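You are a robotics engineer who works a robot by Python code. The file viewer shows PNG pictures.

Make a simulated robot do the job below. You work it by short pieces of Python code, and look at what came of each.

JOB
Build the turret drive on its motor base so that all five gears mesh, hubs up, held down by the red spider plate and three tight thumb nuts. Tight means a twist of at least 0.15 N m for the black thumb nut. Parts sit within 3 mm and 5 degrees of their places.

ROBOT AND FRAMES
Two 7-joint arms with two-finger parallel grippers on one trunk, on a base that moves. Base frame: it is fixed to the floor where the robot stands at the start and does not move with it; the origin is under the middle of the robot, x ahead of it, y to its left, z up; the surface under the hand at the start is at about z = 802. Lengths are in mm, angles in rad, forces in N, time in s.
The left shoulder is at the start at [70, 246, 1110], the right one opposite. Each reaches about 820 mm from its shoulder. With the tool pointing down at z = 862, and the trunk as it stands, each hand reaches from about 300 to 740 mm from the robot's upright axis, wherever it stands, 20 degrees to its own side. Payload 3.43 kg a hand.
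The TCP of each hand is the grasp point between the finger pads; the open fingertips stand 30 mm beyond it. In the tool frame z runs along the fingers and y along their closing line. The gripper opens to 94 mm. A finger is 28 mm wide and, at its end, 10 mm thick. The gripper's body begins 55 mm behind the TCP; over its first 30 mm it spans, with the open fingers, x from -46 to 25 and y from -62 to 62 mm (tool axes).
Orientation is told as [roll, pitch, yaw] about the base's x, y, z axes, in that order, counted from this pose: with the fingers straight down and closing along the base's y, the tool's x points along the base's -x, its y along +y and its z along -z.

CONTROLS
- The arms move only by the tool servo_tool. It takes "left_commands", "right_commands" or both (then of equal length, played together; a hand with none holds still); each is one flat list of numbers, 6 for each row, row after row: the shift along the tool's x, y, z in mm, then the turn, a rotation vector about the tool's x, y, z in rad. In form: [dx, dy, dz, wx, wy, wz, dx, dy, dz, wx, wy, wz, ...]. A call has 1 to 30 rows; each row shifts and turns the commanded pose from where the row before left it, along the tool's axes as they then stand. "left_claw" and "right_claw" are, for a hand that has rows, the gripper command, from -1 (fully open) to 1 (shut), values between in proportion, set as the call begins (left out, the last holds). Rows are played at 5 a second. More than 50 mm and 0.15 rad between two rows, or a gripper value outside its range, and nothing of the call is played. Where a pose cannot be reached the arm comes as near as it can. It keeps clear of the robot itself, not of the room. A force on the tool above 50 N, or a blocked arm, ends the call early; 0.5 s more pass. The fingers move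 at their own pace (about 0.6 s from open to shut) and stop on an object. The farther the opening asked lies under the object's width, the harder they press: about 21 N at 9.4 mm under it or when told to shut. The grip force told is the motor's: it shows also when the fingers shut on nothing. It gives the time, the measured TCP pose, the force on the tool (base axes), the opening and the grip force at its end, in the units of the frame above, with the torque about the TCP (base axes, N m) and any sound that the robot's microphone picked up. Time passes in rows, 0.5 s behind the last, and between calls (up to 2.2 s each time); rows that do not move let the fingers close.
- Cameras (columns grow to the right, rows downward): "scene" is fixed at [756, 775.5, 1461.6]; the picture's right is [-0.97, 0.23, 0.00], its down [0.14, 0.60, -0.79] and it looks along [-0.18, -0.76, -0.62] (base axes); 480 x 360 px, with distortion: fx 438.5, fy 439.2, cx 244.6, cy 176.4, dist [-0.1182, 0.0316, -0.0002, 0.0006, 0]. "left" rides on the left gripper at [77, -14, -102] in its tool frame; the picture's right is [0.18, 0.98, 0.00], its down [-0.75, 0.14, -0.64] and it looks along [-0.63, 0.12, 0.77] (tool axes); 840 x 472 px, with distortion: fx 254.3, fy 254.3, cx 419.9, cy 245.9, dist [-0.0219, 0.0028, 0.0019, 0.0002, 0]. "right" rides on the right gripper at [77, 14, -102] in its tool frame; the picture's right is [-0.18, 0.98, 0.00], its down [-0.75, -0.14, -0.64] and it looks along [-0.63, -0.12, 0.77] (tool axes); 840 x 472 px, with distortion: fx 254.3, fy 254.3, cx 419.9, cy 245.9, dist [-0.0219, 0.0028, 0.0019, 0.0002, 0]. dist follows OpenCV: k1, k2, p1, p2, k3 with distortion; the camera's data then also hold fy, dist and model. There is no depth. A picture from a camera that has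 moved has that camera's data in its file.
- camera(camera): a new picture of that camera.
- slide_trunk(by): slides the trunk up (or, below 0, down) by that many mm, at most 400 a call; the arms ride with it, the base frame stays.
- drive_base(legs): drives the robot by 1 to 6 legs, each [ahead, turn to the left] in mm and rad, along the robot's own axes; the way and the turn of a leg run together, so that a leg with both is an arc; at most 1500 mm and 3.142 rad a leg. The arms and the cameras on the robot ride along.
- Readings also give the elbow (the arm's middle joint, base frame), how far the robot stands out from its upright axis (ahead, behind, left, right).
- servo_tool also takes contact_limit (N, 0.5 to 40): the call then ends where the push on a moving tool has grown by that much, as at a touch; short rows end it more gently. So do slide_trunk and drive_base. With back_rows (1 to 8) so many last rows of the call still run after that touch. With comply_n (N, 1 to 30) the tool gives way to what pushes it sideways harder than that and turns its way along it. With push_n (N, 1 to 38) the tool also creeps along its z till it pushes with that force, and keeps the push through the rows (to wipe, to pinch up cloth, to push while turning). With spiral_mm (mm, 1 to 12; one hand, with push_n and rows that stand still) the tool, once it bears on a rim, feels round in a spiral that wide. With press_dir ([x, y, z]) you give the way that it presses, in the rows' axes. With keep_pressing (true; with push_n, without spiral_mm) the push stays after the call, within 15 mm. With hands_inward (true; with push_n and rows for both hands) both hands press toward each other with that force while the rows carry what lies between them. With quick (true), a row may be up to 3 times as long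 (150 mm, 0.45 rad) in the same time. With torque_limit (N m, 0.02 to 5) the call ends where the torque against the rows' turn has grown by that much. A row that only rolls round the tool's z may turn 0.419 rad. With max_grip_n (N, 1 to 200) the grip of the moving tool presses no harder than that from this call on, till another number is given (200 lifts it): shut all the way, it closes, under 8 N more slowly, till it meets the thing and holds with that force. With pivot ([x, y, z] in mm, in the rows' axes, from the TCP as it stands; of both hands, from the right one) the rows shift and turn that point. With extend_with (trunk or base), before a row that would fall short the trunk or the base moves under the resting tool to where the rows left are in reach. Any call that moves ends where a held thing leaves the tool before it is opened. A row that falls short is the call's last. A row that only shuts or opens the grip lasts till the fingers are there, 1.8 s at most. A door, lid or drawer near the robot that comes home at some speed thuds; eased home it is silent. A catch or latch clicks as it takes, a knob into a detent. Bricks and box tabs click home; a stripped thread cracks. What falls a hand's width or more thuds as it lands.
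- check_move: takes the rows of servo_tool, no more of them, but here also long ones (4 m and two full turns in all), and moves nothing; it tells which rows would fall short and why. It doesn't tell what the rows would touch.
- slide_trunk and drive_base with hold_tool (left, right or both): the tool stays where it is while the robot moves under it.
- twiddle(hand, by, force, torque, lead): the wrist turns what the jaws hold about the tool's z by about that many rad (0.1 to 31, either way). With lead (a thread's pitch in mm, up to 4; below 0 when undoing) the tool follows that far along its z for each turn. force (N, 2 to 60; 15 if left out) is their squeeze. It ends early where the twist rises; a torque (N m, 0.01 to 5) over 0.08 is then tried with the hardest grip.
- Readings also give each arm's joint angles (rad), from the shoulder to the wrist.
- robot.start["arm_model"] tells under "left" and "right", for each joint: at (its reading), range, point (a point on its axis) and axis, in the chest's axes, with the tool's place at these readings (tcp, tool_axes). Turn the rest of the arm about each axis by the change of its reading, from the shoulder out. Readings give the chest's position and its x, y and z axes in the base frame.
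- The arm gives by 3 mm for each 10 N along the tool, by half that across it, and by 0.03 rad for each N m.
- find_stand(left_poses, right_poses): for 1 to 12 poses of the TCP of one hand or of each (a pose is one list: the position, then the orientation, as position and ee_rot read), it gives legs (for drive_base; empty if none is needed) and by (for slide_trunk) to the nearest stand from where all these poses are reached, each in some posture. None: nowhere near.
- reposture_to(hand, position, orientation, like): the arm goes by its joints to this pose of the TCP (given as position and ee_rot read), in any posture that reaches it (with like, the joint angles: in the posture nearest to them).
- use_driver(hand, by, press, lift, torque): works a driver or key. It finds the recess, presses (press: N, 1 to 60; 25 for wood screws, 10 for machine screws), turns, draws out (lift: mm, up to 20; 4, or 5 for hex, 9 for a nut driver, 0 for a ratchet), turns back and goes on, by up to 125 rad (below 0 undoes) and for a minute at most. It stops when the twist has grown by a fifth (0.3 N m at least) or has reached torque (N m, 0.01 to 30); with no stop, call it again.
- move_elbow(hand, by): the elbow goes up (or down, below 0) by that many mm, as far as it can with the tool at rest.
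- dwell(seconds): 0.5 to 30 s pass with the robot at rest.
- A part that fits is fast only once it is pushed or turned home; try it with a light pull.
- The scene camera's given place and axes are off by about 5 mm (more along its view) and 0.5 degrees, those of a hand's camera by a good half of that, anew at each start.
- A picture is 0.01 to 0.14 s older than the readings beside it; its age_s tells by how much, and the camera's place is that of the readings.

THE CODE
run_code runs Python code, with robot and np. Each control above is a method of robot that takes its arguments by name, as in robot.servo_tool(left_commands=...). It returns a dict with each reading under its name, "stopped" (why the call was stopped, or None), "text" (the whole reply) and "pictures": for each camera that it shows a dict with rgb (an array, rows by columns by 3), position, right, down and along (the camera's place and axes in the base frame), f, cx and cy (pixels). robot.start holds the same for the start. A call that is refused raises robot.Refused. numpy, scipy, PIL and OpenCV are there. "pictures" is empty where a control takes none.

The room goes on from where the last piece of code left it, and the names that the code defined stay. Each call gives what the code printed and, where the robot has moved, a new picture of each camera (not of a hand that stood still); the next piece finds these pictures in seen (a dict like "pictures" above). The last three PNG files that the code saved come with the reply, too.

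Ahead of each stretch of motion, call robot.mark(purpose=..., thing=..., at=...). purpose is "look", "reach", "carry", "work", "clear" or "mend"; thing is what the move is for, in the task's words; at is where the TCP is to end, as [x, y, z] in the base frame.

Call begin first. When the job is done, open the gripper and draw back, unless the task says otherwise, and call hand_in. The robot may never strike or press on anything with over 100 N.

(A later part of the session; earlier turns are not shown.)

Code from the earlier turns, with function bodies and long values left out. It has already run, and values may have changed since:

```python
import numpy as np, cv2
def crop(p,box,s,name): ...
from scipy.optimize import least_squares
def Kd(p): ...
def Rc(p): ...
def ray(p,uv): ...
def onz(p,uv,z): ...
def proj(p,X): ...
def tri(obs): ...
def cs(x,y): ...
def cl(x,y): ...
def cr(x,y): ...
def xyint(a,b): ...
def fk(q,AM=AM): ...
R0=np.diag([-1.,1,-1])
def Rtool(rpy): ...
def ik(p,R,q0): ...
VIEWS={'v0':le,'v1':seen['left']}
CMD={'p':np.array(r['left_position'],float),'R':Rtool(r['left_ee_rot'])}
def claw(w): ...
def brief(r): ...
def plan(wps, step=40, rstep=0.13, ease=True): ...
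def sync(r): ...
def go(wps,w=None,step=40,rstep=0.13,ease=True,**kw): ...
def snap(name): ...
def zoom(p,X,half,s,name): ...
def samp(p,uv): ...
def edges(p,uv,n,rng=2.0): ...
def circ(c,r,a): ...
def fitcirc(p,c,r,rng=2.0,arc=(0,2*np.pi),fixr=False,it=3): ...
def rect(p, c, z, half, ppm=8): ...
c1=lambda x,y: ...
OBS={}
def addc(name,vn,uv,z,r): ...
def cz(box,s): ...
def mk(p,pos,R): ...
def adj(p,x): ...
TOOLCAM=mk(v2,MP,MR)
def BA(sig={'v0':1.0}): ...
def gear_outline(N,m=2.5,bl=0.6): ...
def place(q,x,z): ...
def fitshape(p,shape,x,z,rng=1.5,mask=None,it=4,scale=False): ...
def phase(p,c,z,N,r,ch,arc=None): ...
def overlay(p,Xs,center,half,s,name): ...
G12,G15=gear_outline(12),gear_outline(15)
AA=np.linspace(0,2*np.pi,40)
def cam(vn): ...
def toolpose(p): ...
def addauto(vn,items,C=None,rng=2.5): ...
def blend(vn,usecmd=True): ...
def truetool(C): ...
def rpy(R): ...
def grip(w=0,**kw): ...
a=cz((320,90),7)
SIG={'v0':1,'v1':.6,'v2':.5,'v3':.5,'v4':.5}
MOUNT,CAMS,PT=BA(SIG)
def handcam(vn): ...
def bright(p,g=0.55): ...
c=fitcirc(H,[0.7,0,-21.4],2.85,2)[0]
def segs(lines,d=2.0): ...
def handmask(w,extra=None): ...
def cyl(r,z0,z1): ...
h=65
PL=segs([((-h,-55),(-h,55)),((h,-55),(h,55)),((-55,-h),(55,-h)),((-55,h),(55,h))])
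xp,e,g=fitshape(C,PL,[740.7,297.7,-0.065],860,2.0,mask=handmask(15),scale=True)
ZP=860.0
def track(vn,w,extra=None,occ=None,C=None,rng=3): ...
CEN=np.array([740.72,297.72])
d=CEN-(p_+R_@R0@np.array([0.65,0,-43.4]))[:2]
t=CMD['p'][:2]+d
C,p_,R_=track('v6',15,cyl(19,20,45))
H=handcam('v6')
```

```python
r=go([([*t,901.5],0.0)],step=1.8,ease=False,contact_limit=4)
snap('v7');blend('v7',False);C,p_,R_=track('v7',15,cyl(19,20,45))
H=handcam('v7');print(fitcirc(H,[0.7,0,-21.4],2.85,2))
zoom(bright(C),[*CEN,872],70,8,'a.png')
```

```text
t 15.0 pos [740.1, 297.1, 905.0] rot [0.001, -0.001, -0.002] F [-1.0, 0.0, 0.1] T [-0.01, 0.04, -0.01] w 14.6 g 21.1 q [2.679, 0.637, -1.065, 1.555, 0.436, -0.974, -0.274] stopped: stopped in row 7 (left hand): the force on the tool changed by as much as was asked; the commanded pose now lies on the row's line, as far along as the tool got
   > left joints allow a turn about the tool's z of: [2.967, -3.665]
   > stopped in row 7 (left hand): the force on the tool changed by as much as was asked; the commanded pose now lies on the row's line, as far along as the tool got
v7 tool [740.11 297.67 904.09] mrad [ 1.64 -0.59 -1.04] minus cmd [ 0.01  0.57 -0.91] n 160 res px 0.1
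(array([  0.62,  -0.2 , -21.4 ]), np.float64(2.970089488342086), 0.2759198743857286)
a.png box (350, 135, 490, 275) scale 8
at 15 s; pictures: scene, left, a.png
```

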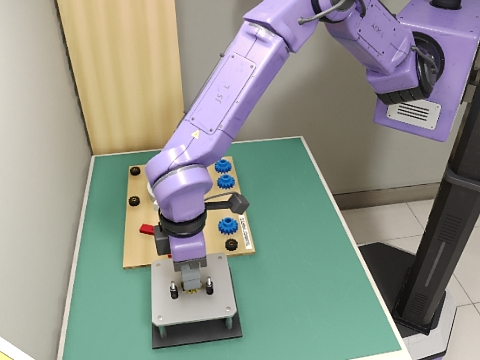

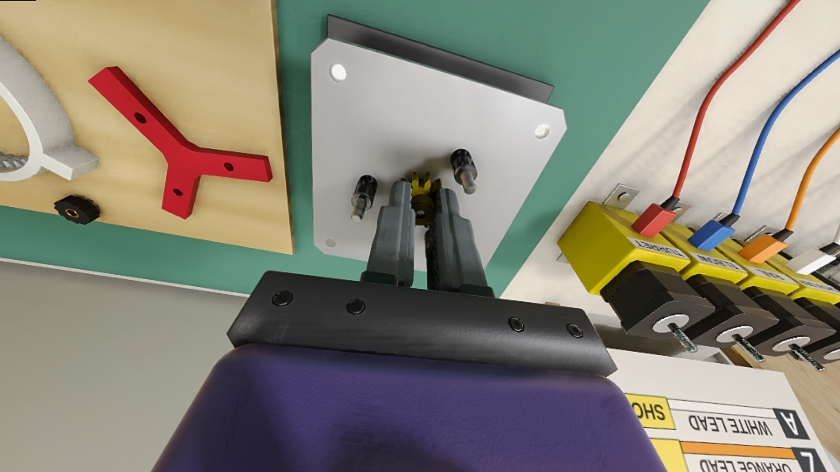

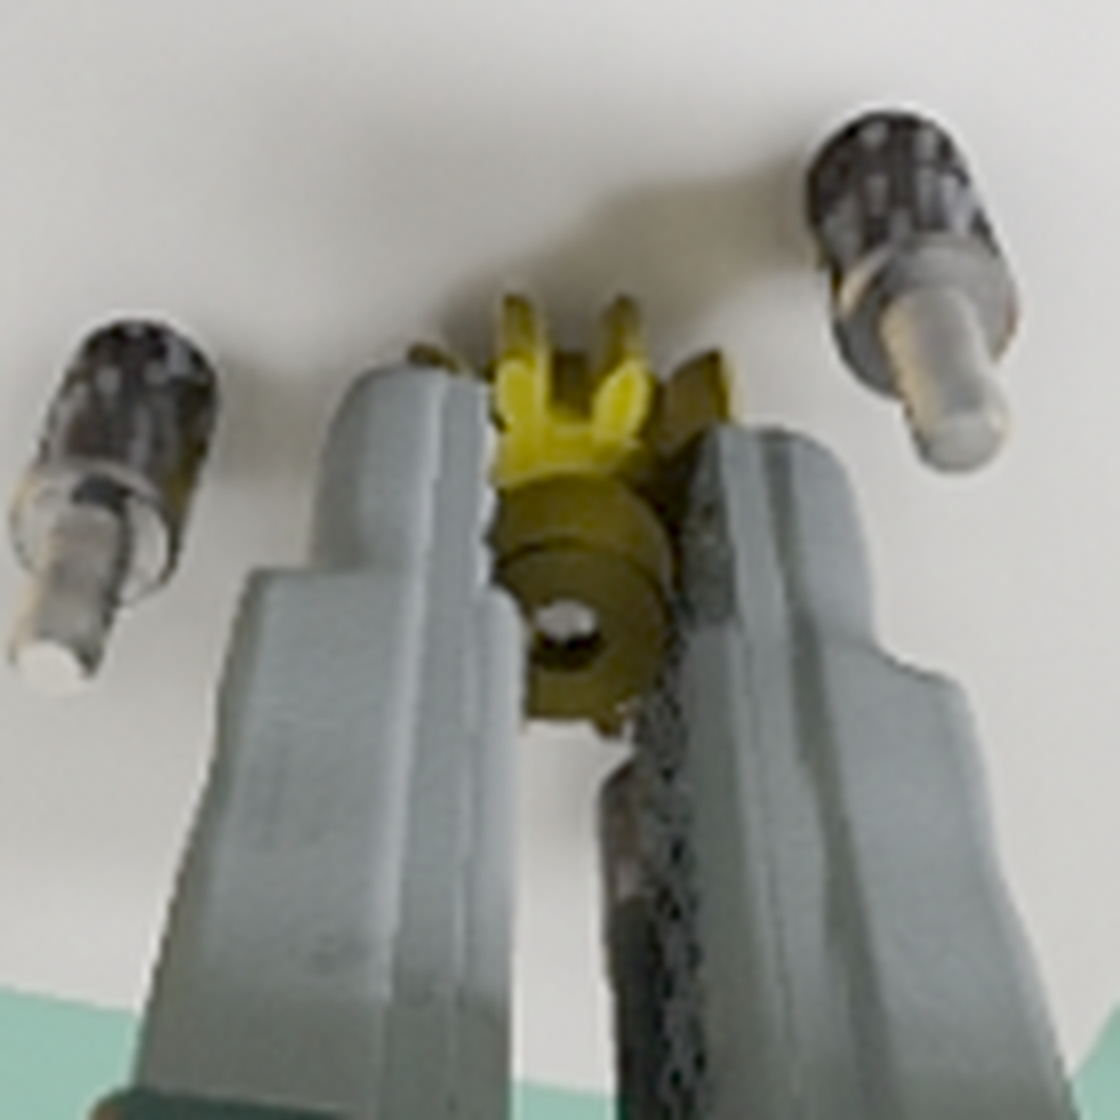

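```python
CMD['p']=np.array([*t,903.8]);CMD['R']=Rtool([0,0,0])
robot.mark(purpose="clear",thing="yellow sun gear",at=[740,298,945])
grip(23)
def cat(parts,**kw):
    rows=[];keep=dict(CMD)
    for wps,o in parts:
        rw,p,R=plan(wps,**o);rows+=rw;CMD['p'],CMD['R']=p,R
    return rows
r=go([([*t,942],0.0)],step=25)
robot.mark(purpose="reach",thing="blue planet gear",at=[643.7,123.9,851.3])
r=go([([715,255,948],0.0),([660,155,915],0.0),([644.2,123.9,878],0.0),([644.1,123.9,851.3],0.0)],w=34,step=36)
snap('v8');blend('v8');H=handcam('v8');c=fitcirc(H,[0,0,-21.4],6.2,3);print(c)
zoom(H,[0,0,-30],60,8,'a.png')
```

```text
t 15.5 pos [740.4, 297.1, 904.7] rot [0.001, -0.001, -0.002] F [-1.0, 0.9, -0.2] T [0.0, 0.0, 0.0] w 22.5 g 0.2 q [2.679, 0.639, -1.065, 1.555, 0.436, -0.974, -0.274] stopped: None
   > left joints allow a turn about the tool's z of: [2.967, -3.665]
t 16.8 pos [739.7, 298.4, 943.0] rot [0.001, -0.001, -0.002] F [-0.4, 0.6, 0.1] T [0.0, -0.01, 0.02] w 22.5 g 0.0 q [2.731, 0.571, -1.101, 1.56, 0.454, -1.065, -0.239] stopped: None
   > left joints allow a turn about the tool's z of: [2.967, -3.491]
t 18.9 pos [645.7, 125.6, 851.9] rot [0.001, -0.001, -0.002] F [1.6, 1.0, 2.5] T [0.02, -0.01, -0.03] w 33.3 g 0.1 q [2.595, 0.295, -0.759, 2.126, 0.546, -0.531, -0.272] stopped: None
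   > left joints allow a turn about the tool's z of: [3.665, -3.665]
(array([ -1.09,  -0.79, -21.4 ]), np.float64(6.28302895083582), 0.0890268360278854)
a.png box (360, 146, 480, 266) scale 8
at 19 s; pictures: scene, left, a.png
```

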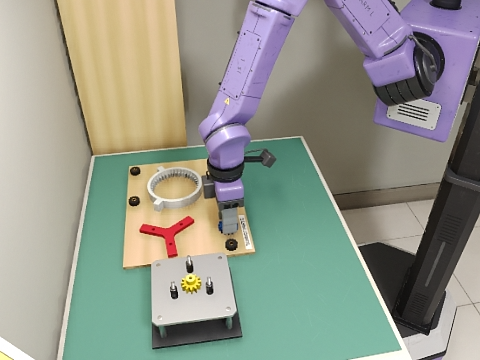

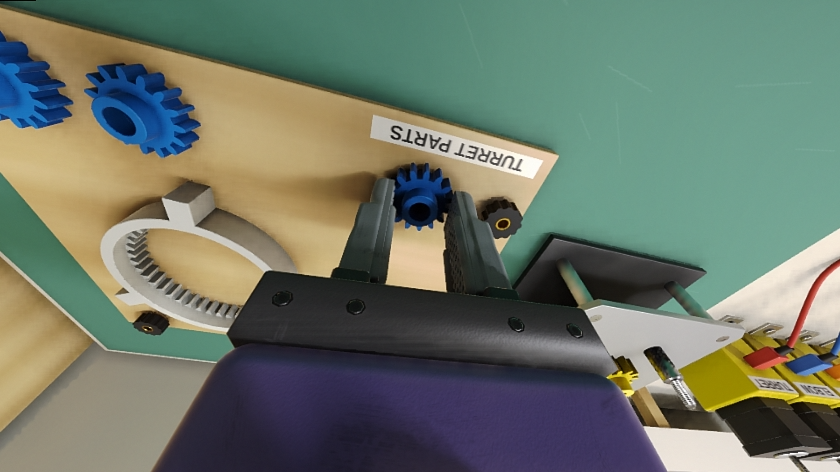

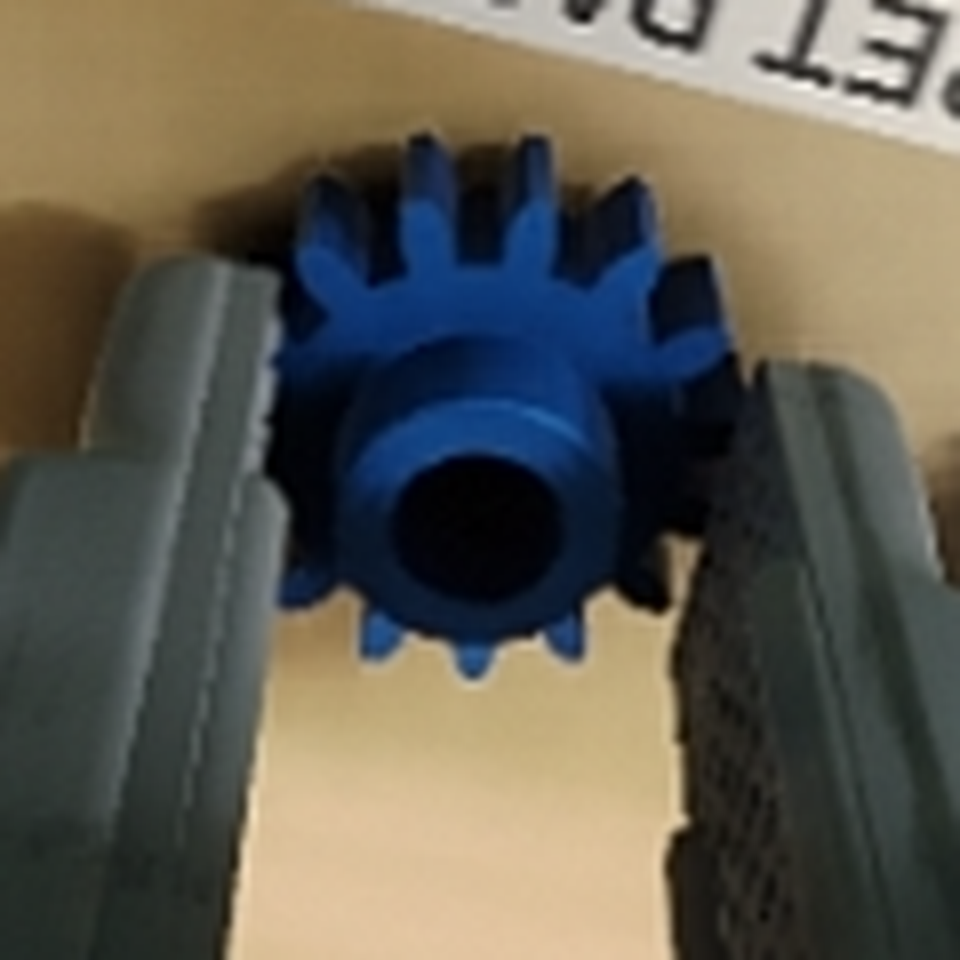

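```python
ang=np.mean([np.arctan2(*(PT[n][:2]-CEN)[::-1])-k*2*np.pi/3 for n,k in (('pinC_top',0),('pinB_top',1),('pinA_top',-1))]);print(np.degrees([np.arctan2(*(PT[n][:2]-CEN)[::-1]) for n in ('pinC_top','pinB_top','pinA_top')]))
ang=np.radians(26.25)
PANG={'C':ang,'B':ang+2*np.pi/3,'A':ang-2*np.pi/3};PIN={k:CEN+33.75*np.array([np.cos(a_),np.sin(a_)]) for k,a_ in PANG.items()};print(PIN)
grip(0)
robot.mark(purpose="carry",thing="blue planet gear",at=[*PIN['C'],904])
r=go([([646,129,895],0.0),([680,185,948],0.0),([735,265,958],0.0),([PIN['C'][0]+0.3,PIN['C'][1]-0.4,950],0.0)],step=42)
snap('v9');blend('v9');C,p_,R_=track('v9',20,cyl(23,20,45))
YEL=(.5,.5,-1);BLU=(-1,0,1)
def fitphase(p,G,c,z,N,mask,free=True):
    # scan the tooth phase at a known centre, then refine
    q,t_=G;best=[]
    for ph in np.arange(0,2*np.pi/N,0.01):
        x=[c[0],c[1],ph];X=place(q,x,z);uv=proj(p,X);tg=proj(p,place(q+.05*t_,x,z))-uv;n=np.c_[tg[:,1],-tg[:,0]];n/=np.linalg.norm(n,axis=1)[:,None]
        m=mask(X,uv)>0
        best.append((np.linalg.norm(samp(p,uv[m]+.6*n[m])-samp(p,uv[m]-.6*n[m]),axis=1).mean(),ph))
    sc_,ph=max(best)
    x,e,g=fitshape(p,G,[c[0],c[1],ph],z,1.0,mask=mask,it=2)
    return ph,x[:3],round(sc_/np.median([b[0] for b in best]),2)
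print('sun',fs:=fitphase(C,G12,CEN,872,12,handmask(20,cyl(23,20,45))))
H=handcam('v9');c=fitcirc(bright(H),[-1,0,-21.4],6.2,2);print(c)
print('planet',fp:=fitphase(H,G15,c[0],-31.4,15,lambda X,uv:(X[:,1]>-8)&(X[:,1]<8)))
overlay(bright(C),[place(G12[0],fs[1],872),p_+place(G15[0],[*c[0][:2],fp[0]],-31.4)@(R_@R0).T],[*(CEN+PIN['C'])/2,895],70,8,'a.png')
```

```text
[ 27.42 146.13 -93.71]
{'C': array([770.99, 312.65]), 'B': array([712.66, 316.47]), 'A': array([738.51, 264.04])}
t 19.5 pos [645.7, 125.6, 851.8] rot [0.001, -0.001, -0.002] F [-0.4, 1.4, 2.8] T [0.0, 0.0, -0.02] w 19.2 g 21.6 q [2.597, 0.295, -0.759, 2.128, 0.546, -0.531, -0.272] stopped: None
   > left joints allow a turn about the tool's z of: [3.665, -3.665]
t 21.8 pos [773.3, 312.4, 949.7] rot [0.003, -0.001, -0.002] F [0.5, 0.0, 0.2] T [-0.04, -0.02, 0.01] w 19.2 g 21.1 q [2.649, 0.649, -1.082, 1.36, 0.524, -1.187, -0.209] stopped: None
   > left joints allow a turn about the tool's z of: [2.967, -3.491]
v9 tool [772.28 312.79 949.8 ] mrad [ 1.44 -0.4   1.63] minus cmd [ 0.99  0.54 -0.2 ] n 126 res px 0.09
sun (np.float64(0.41000000000000003), array([740.94, 297.92,   0.42]), np.float64(2.15))
(array([ -1.06,   0.14, -21.4 ]), np.float64(6.425830398357612), 0.20421146581269492)
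planet (np.float64(0.16), array([-1.32,  0.09,  0.16]), np.float64(3.43))
a.png (343, 91, 483, 231) 8
at 22 s; pictures: scene, left, a.png
```

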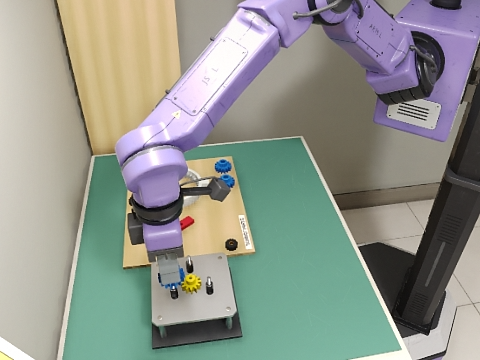

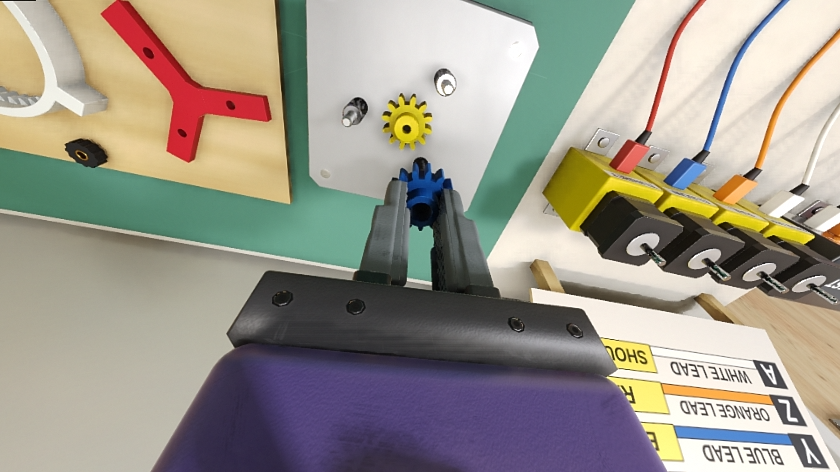

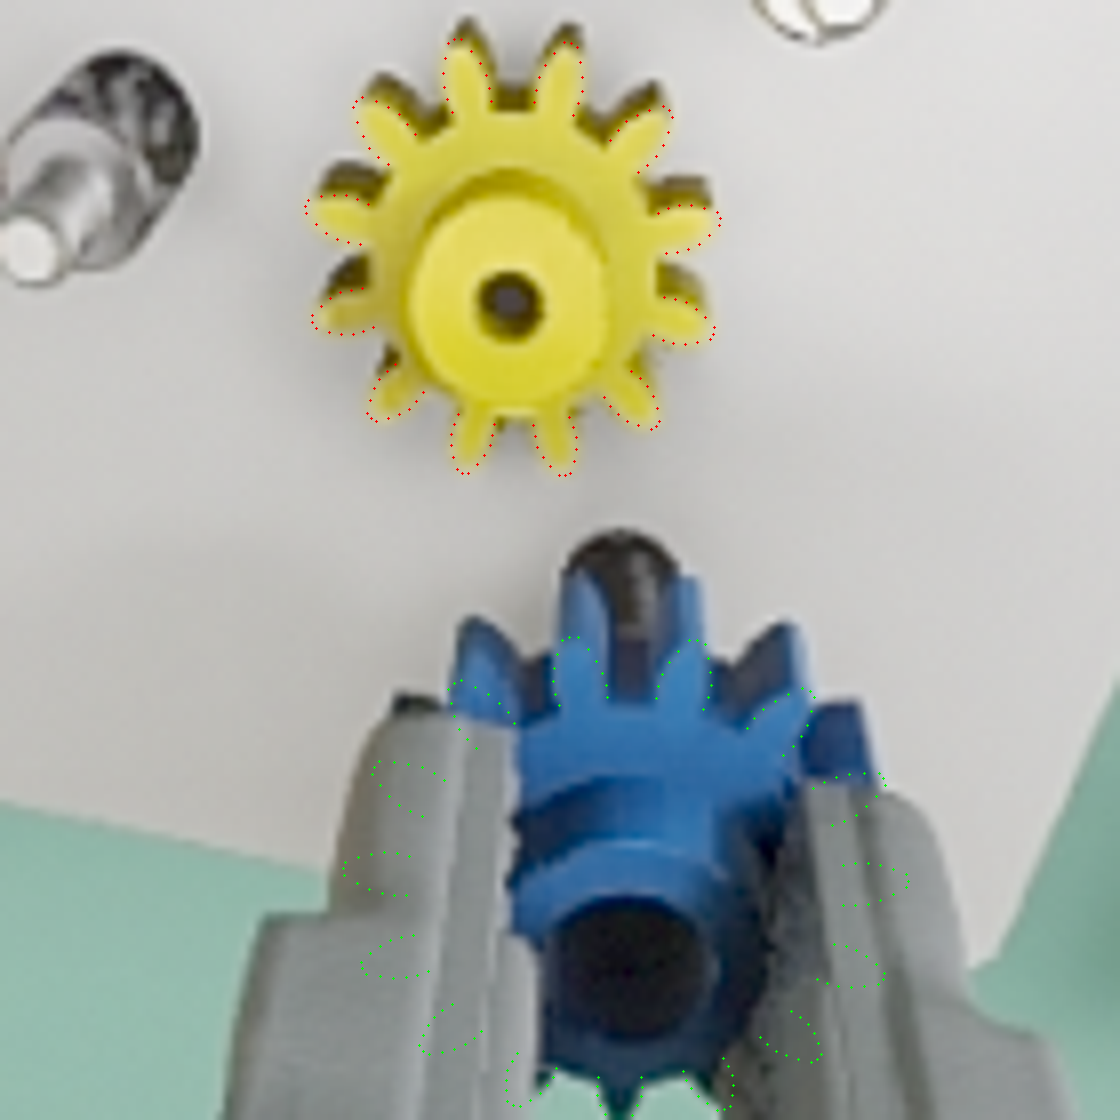

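```python
d=C['position'][:2]-PIN['C'];a0=np.arctan2(d[1],d[0]);print(fitcirc(C,[*PIN['C'],860],5.87,1.5,arc=(a0-.9,a0+.9),fixr=True))
def wrap(a_,P_): return (a_+P_/2)%P_-P_/2
def mesh_phase(k,phs): al=PANG[k];return al+np.pi-(np.pi-12*(al-phs))/15
def Rz(y): return np.array([[np.cos(y),-np.sin(y)],[np.sin(y),np.cos(y)]])
PHS=fs[1][2];hold=np.array([-1.2,0.1]);yaw=wrap(mesh_phase('C',PHS)-fp[1][2],2*np.pi/15);print(PHS,yaw)
off=(p_-CMD['p'])[:2]
t=PIN['C']-Rz(yaw)@hold-off
r=go([([*t,944],yaw),([*t,929.5],yaw)],step=12)
snap('v10');blend('v10');C,p_,R_=track('v10',20,cyl(23,20,45))
d=PIN['C']-(p_+R_@R0@np.array([*hold,-43.4]))[:2];print('off',d)
```

```text
(array([771.03, 312.69, 860.  ]), 5.87, 0.08581572481152525)
0.4190890343457971 -0.09308633001487202
t 22.8 pos [772.9, 312.1, 929.7] rot [0.0, 0.0, -0.09] F [0.1, -0.3, -0.8] T [0.03, -0.06, -0.01] w 19.2 g 20.9 q [2.641, 0.681, -1.058, 1.37, 0.485, -1.134, -0.302] stopped: None
   > left joints allow a turn about the tool's z of: [2.967, -3.491]
v10 tool [771.57 312.49 929.95] mrad [ -0.39   0.16 -87.9 ] minus cmd [0.39 0.6  0.45] n 119 res px 0.09
off [ 0.61 -0.03]
at 23 s; pictures: scene, left
```

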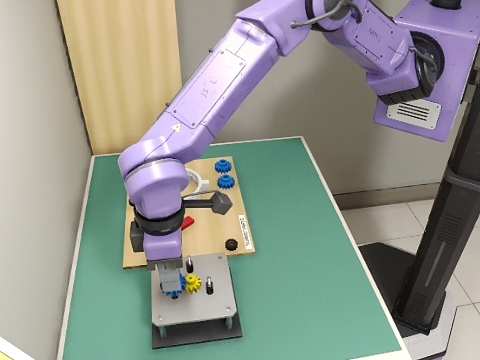

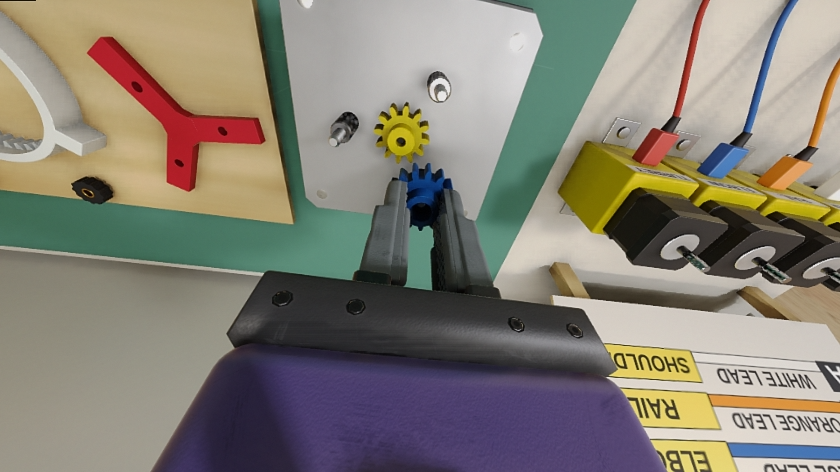

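```python
def lower(t,yaw,z1,z2,step=2.5,lim=4,**kw):
    r=go([([*t,z1],yaw),([*t,z2],yaw)],step=step,ease=False,contact_limit=lim,**kw)
    if r['stopped']: CMD['p']=np.array([*t,r['left_position'][2]-0.6]);CMD['R']=Rtool([0,0,yaw] if np.isscalar(yaw) else yaw)
    return r
t=t+d
r=lower(t,yaw,928,903.2)
snap('v11');blend('v11',False);C,p_,R_=track('v11',20,cyl(23,20,45))
H=handcam('v11');print(fitphase(H,G15,hold,-31.4,15,lambda X,uv:(X[:,1]>-8)&(X[:,1]<8)))
zoom(bright(C),[*(CEN+PIN['C'])/2,872],70,8,'a.png')
```

```text
t 25.4 pos [773.5, 312.2, 903.4] rot [0.002, -0.001, -0.09] F [0.6, 2.2, 0.5] T [0.01, -0.01, 0.01] w 19.2 g 20.4 q [2.602, 0.721, -1.026, 1.368, 0.471, -1.077, -0.321] stopped: None
   > left joints allow a turn about the tool's z of: [2.967, -3.665]
v11 tool [772.28 312.04 904.67] mrad [  2.35   0.26 -87.71] minus cmd [0.49 0.18 1.47] n 108 res px 0.09
(np.float64(0.17), array([-1.14,  0.08,  0.17]), np.float64(1.85))
a.png box (341, 107, 481, 247) scale 8
at 25 s; pictures: scene, left, a.png
```

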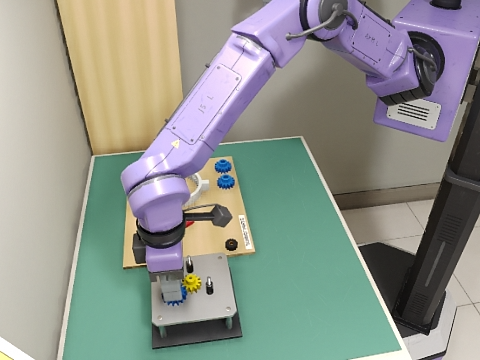

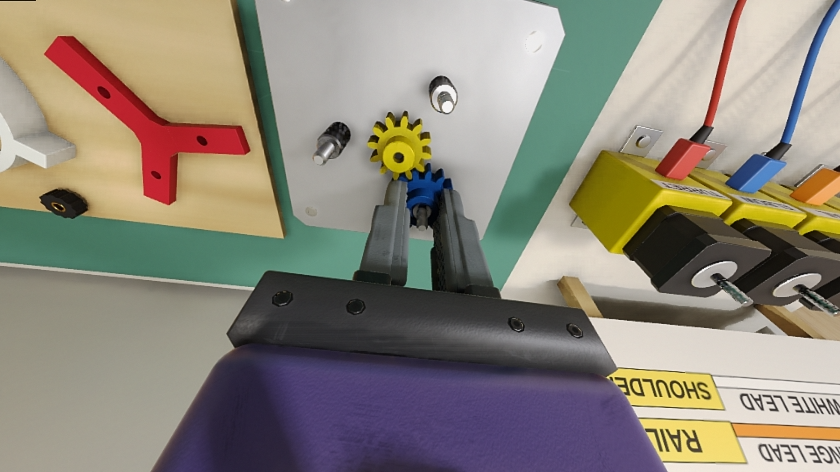

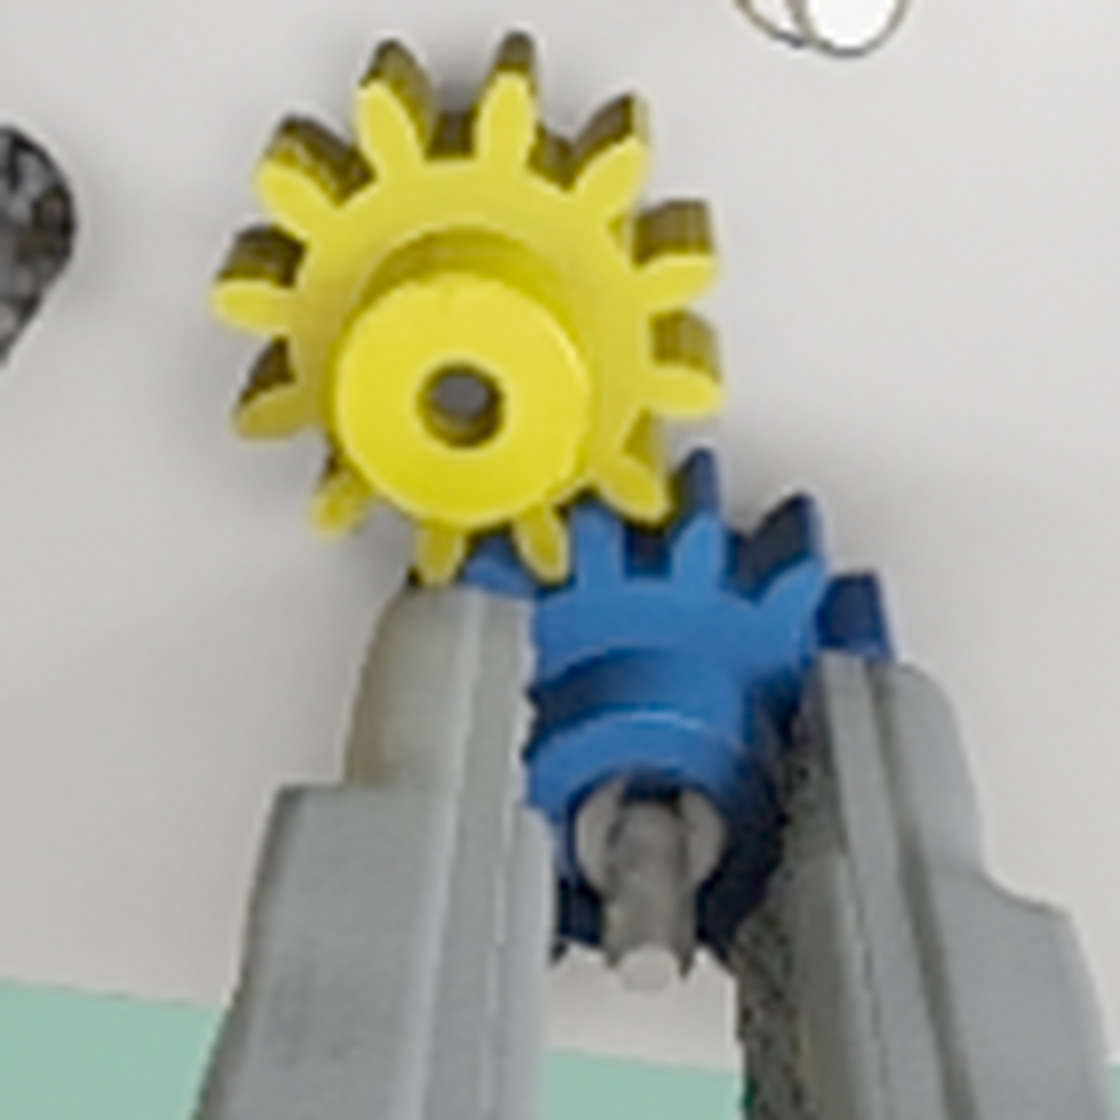

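```python
robot.mark(purpose="clear",thing="blue planet gear",at=[*t,942])
grip(27)
r=go([([*t,942],yaw)],step=25)
robot.mark(purpose="reach",thing="blue planet gear",at=[619.7,-20.7,851.3])
r=go([([735,250,950],0.0),([640,25,915],0.0),([619.4,-21.2,878],0.0),([619.3,-21.3,851.3],0.0)],w=34,step=40)
snap('v12');blend('v12');H=handcam('v12');c=fitcirc(H,[0,0,-21.4],6.2,3);print(c)
if np.abs(c[0][:2]).max()<2.5 and c[2]<0.2:
    grip(0)
    robot.mark(purpose="carry",thing="blue planet gear",at=[*PIN['B'],904])
    r=go([([621,-15,895],0.0),([645,90,945],0.0),([695,265,958],-0.1),([PIN['B'][0]-0.5,PIN['B'][1]-0.4,950],-0.15)],step=44)
    snap('v13');blend('v13');C,p_,R_=track('v13',20,cyl(23,20,45))
    H=handcam('v13');c=fitcirc(bright(H),[c[0][0],0,-21.4],6.2,2);print(c)
    print('planet',fp:=fitphase(H,G15,c[0],-31.4,15,lambda X,uv:(X[:,1]>-8)&(X[:,1]<8)))
    overlay(bright(C),[place(G12[0],fs[1],872),p_+place(G15[0],[*c[0][:2],fp[0]],-31.4)@(R_@R0).T],[*(CEN+PIN['B'])/2,895],70,8,'a.png')
```

```text
t 26.1 pos [773.1, 312.8, 903.3] rot [0.002, 0.0, -0.091] F [0.4, -0.2, -0.5] T [-0.01, -0.01, -0.01] w 27.4 g 0.2 q [2.601, 0.721, -1.025, 1.368, 0.471, -1.073, -0.321] stopped: None
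   > left joints allow a turn about the tool's z of: [2.967, -3.665]
t 27.3 pos [773.3, 312.5, 942.8] rot [0.002, 0.0, -0.091] F [0.7, 0.6, -0.2] T [0.01, 0.0, 0.01] w 27.4 g 0.1 q [2.644, 0.656, -1.073, 1.367, 0.513, -1.168, -0.298] stopped: None
   > left joints allow a turn about the tool's z of: [2.967, -3.491]
t 30.2 pos [621.5, -18.4, 853.2] rot [-0.001, 0.006, 0.001] F [-0.4, -0.6, 0.1] T [-0.01, 0.01, 0.01] w 34.4 g 0.0 q [2.512, -0.002, -0.428, 2.14, 0.703, -0.564, 0.042] stopped: None
   > left joints allow a turn about the tool's z of: [4.712, -2.618]
(array([ -0.54,  -1.48, -21.4 ]), np.float64(6.388459608231794), 0.15293822917835959)
t 30.8 pos [621.2, -18.7, 853.2] rot [-0.002, -0.003, 0.001] F [0.5, -0.2, 0.1] T [0.0, 0.01, -0.05] w 19.8 g 21.8 q [2.506, -0.014, -0.433, 2.147, 0.742, -0.555, 0.007] stopped: None
   > left joints allow a turn about the tool's z of: [4.712, -2.618]
t 33.6 pos [714.4, 317.1, 952.0] rot [-0.002, -0.001, -0.148] F [-0.4, -0.6, 0.2] T [-0.01, -0.01, -0.02] w 19.8 g 21.2 q [2.717, 0.508, -1.206, 1.634, 0.579, -1.068, -0.531] stopped: None
   > left joints allow a turn about the tool's z of: [2.618, -3.84]
v13 tool [713.68 315.72 951.11] mrad [  -0.33   -1.18 -147.51] minus cmd [ 1.52 -0.35  1.11] n 151 res px 0.1
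(array([ -0.28,   0.01, -21.4 ]), np.float64(6.3148664714842), 0.25389925194479945)
planet (np.float64(0.13), array([-0.47,  0.11,  0.13]), np.float64(2.25))
a.png (337, 132, 477, 272) 8
at 34 s; pictures: scene, left, a.png
```

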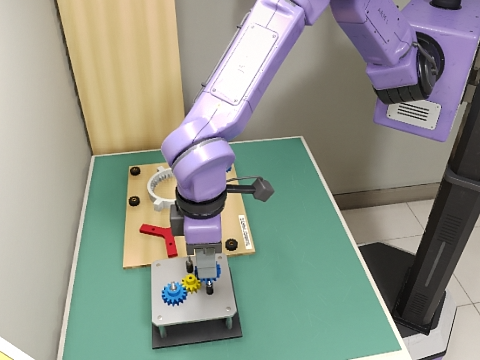

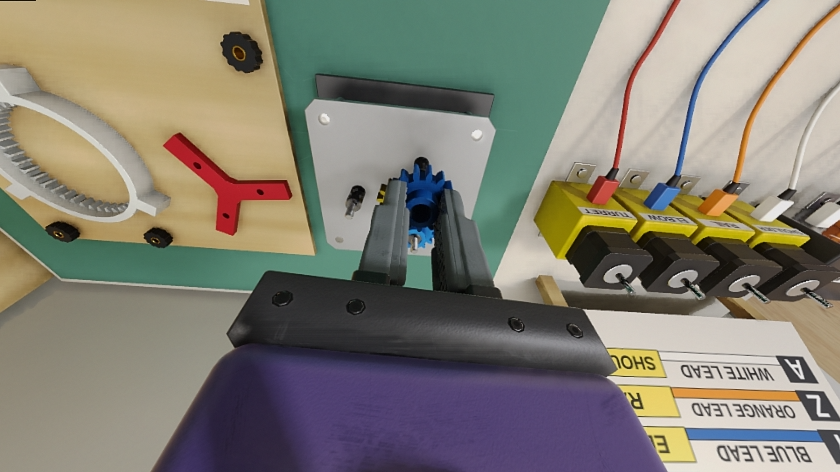

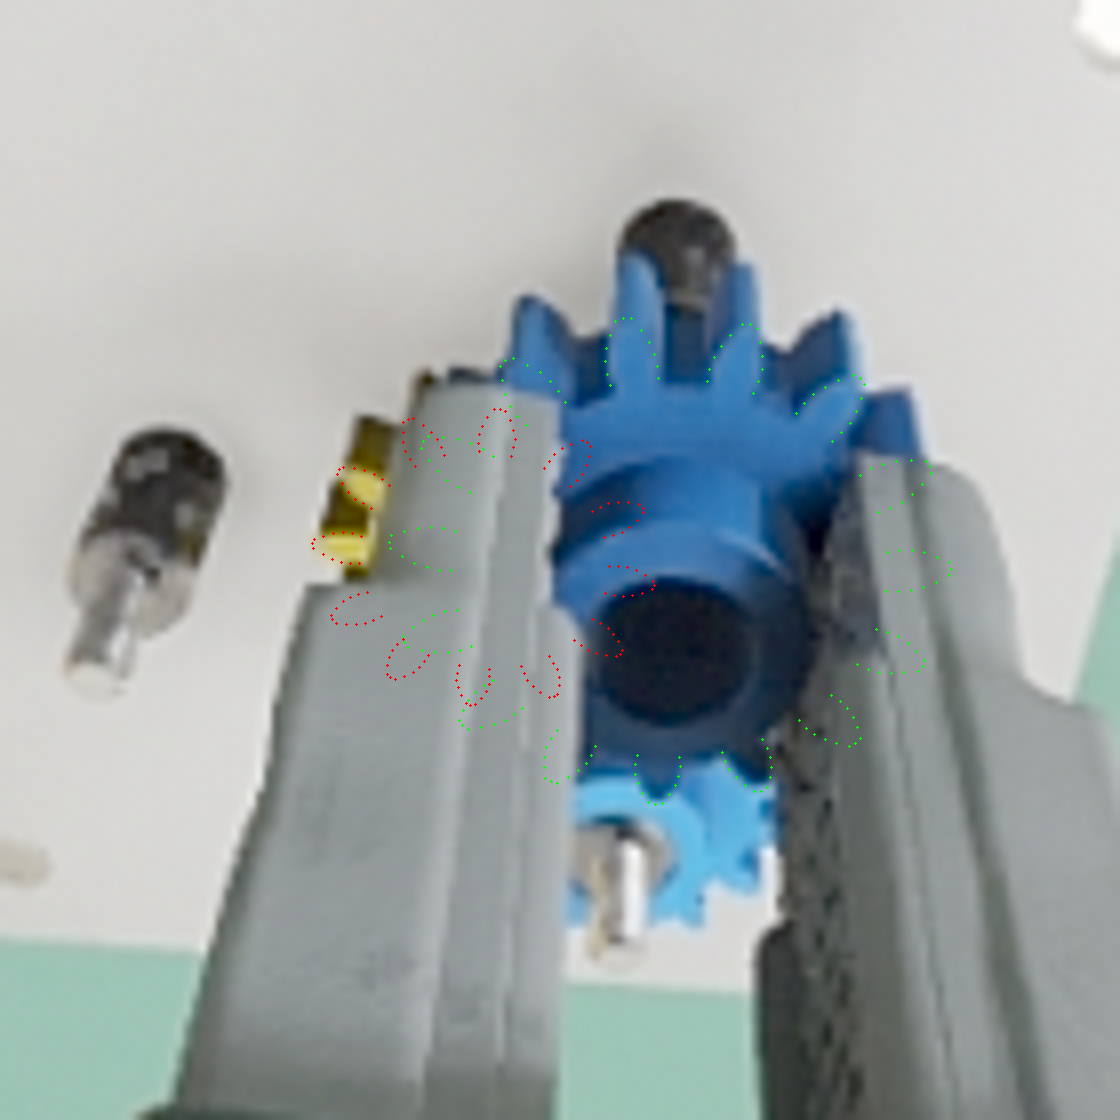

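```python
ZB=807.45
BD=segs([((-130,-160),(-130,160)),((130,-160),(130,160)),((-125,-165),(125,-165)),((-125,165),(125,165))],4)
for vn,w in (('v0',94),('v1',94),('v2',56),('v3',28)):
    xb,e,g=fitshape(CAMS[vn],BD,[723.6,27,-0.063],ZB,1.5,mask=handmask(w));print(vn,xb,xb[2],e)
xb=fitshape(CAMS['v3'],BD,[723.6,27,-0.063],ZB,1.5,mask=handmask(28))[0]
def trackb(vn,w,circles=(),rng=3):
    C0=cam(vn);q,t_=BD;X=[place(q,xb,ZB)];X2=[place(q+.05*t_,xb,ZB)]
    for n,rr in circles: X.append(circ(PT[n],rr,AA));X2.append(circ(PT[n],rr,AA+.01))
    X,X2=np.vstack(X),np.vstack(X2);x=np.zeros(6);mask=handmask(w)
    for k in range(4):
        C=adj(C0,x);uv=proj(C,X);tg=proj(C,X2)-uv;n=np.c_[tg[:,1],-tg[:,0]];n/=np.linalg.norm(n,axis=1)[:,None]
        e,g=edges(C,uv,n,rng if k<2 else 1);g=g*mask(X,uv)
        wt=np.clip(g/np.percentile(g[g>0],40),0,1)
        s=least_squares(lambda y:np.r_[wt*((proj(adj(C0,y),X)-e)*n).sum(1)/0.5,y[:3]/1.0,y[3:]/2.5],x,loss='soft_l1');x=s.x
    C=adj(C0,x);CAMS[vn]=C;p_,R_=truetool(C)
    print(vn,'tool',p_,'mrad',rpy(R_)*1000,'n',int((wt>.5).sum()),'res px',round(float(np.median(np.abs(s.fun[:-6][wt>.5])))*.5,2));return C,p_,R_
for vn,w,cs_,n in (('v3',28,[('b1',6.25),('b2',6.25),('sun',2.85)],'sun'),('v8',33,[('b3',6.25),('b2',6.25)],'b3'),('v12',34,[('b1',6.25),('b2',6.25)],'b2')):
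    Cb,pb,Rb=trackb(vn,w,cs_);print(n,R0@Rb.T@(PT[n]-pb))
mid=lambda X,uv:(X[:,1]>-8)&(X[:,1]<8)
for vn,x0 in (('v9',[-1.2,0,.16]),('v10',[-1.2,0,.16]),('v13',[-.4,0,.13])):
    print(vn,[round(v,4) for v in fitshape(handcam(vn),G15,x0,-31.4,1.0,mask=mid,scale=True)[0]])
```

```text
v0 [723.85  26.8   -0.06   1.  ] -0.06212102186314666 0.07503642976018879
v1 [723.52  26.97  -0.06   1.  ] -0.06259509969567764 0.0975705027399048
v2 [723.7   27.04  -0.06   1.  ] -0.06201630770682973 0.0950634035139188
v3 [723.71  26.92  -0.06   1.  ] -0.06224295495525518 0.0848482387165743
v3 tool [623.04  59.81 851.32] mrad [ 1.49  0.84 -0.78] n 275 res px 0.1
sun [  0.83   0.01 -21.54]
v8 tool [644.66 124.55 851.6 ] mrad [ 2.48 -0.47  0.2 ] n 183 res px 0.1
b3 [ -1.02  -0.68 -21.62]
v12 tool [620.21 -19.15 851.85] mrad [-1.17  3.81  2.74] n 178 res px 0.1
b2 [ -0.43  -1.54 -21.84]
v9 [np.float64(-1.3135), np.float64(0.0999), np.float64(0.1641), np.float64(0.992)]
v10 [np.float64(-1.3483), np.float64(0.0993), np.float64(0.1637), np.float64(0.9927)]
v13 [np.float64(-0.5112), np.float64(0.1022), np.float64(0.1278), np.float64(0.9952)]
at 34 s; pictures: none, as the robot has not moved
```

```python
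hold=np.array([-0.25,0.1]);yaw=-0.15+wrap(mesh_phase('B',PHS)-fp[1][2]+0.15,2*np.pi/15)-0.003;print(yaw)
off=(p_-CMD['p'])[:2]
t=PIN['B']-Rz(yaw)@hold-off
r=go([([*t,943],yaw),([*t,928.5],yaw)],step=12)
snap('v14');blend('v14');C,p_,R_=track('v14',20,cyl(23,20,45))
d=PIN['B']-(p_+R_@R0@np.array([*hold,-43.4]))[:2];print('off',d)
if np.linalg.norm(d)<1.6:
    t=t+d
    r=lower(t,yaw,927,902.6)
    snap('v15');blend('v15',False);C,p_,R_=track('v15',20,cyl(23,20,45))
    print(fitphase(handcam('v15'),G15,hold,-31.8,15,mid))
    zoom(bright(C),[*(CEN+PIN['B'])/2,872],70,8,'a.png')
```

```text
-0.06017696188180505
t 34.7 pos [712.5, 317.0, 929.3] rot [0.001, -0.002, -0.065] F [-0.3, 0.9, 0.0] T [-0.05, 0.01, -0.01] w 19.8 g 22.1 q [2.684, 0.539, -1.192, 1.648, 0.593, -1.007, -0.492] stopped: None
   > left joints allow a turn about the tool's z of: [2.793, -3.665]
v14 tool [711.32 316.44 928.54] mrad [  0.39  -2.   -63.19] minus cmd [-0.06 -0.26  0.04] n 146 res px 0.09
off [ 1.5 -0.1]
t 36.2 pos [713.3, 316.1, 924.7] rot [0.001, -0.004, -0.065] F [-0.3, 0.6, 0.7] T [0.03, -0.01, -0.01] w 19.8 g 21.4 q [2.677, 0.55, -1.185, 1.641, 0.59, -1.0, -0.492] stopped: stopped in row 5 (left hand): the force on the tool changed by as much as was asked; the commanded pose now lies on the row's line, as far along as the tool got
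   > left joints allow a turn about the tool's z of: [2.793, -3.665]
   > stopped in row 5 (left hand): the force on the tool changed by as much as was asked; the commanded pose now lies on the row's line, as far along as the tool got
v15 tool [712.91 316.29 925.03] mrad [  1.7   -4.69 -63.38] minus cmd [ 0.03 -0.32  0.93] n 150 res px 0.09
(np.float64(0.35000000000000003), array([0.08, 0.35, 0.34]), np.float64(1.8))
a.png box (335, 134, 475, 274) scale 8
at 36 s; pictures: scene, left, a.png
```

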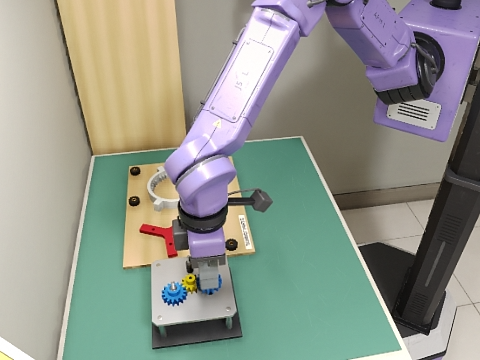

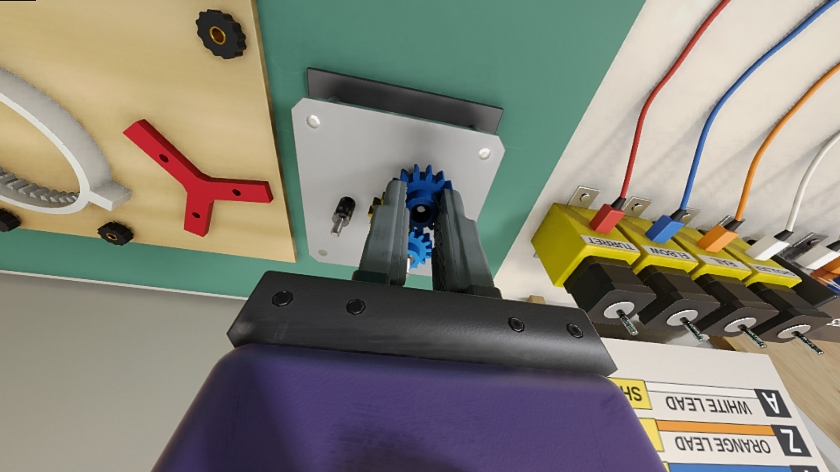

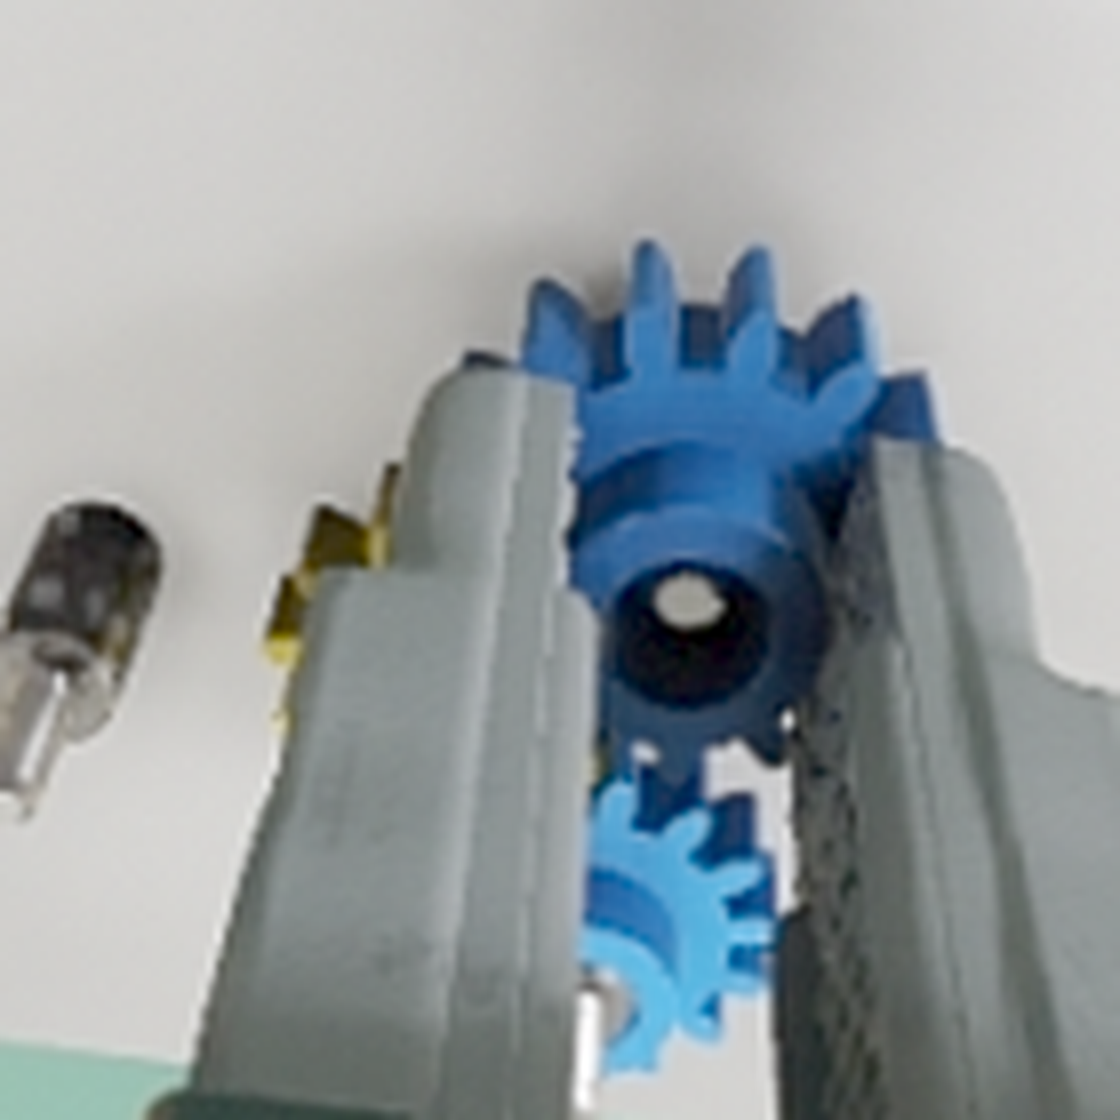

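```python
print(fitshape(handcam('v15'),G15,[-.3,.1,.13],-31.8,1.0,mask=lambda X,uv:mid(X,uv)&(X[:,0]<0)))
t=t+[-0.15,0.0]
r=lower(t,yaw,923,902.4,lim=5)
snap('v16');blend('v16',False);C,p_,R_=track('v16',20,cyl(23,20,45))
zoom(bright(C),[*(CEN+PIN['B'])/2,872],70,8,'a.png')
```

```text
(array([-0.28, -0.55,  0.09,  1.  ]), 0.19566063272784, 8.247718628398557)
t 38.4 pos [714.0, 317.3, 904.8] rot [0.001, -0.002, -0.065] F [-0.1, 0.0, 1.5] T [0.0, 0.0, -0.03] w 19.8 g 20.3 q [2.655, 0.59, -1.162, 1.641, 0.581, -0.949, -0.511] stopped: None
   > left joints allow a turn about the tool's z of: [2.793, -3.665]
v16 tool [712.99 316.29 903.87] mrad [  1.34  -1.68 -64.28] minus cmd [ 0.26 -0.31  1.47] n 132 res px 0.09
a.png box (333, 151, 473, 291) scale 8
at 38 s; pictures: scene, left, a.png
```

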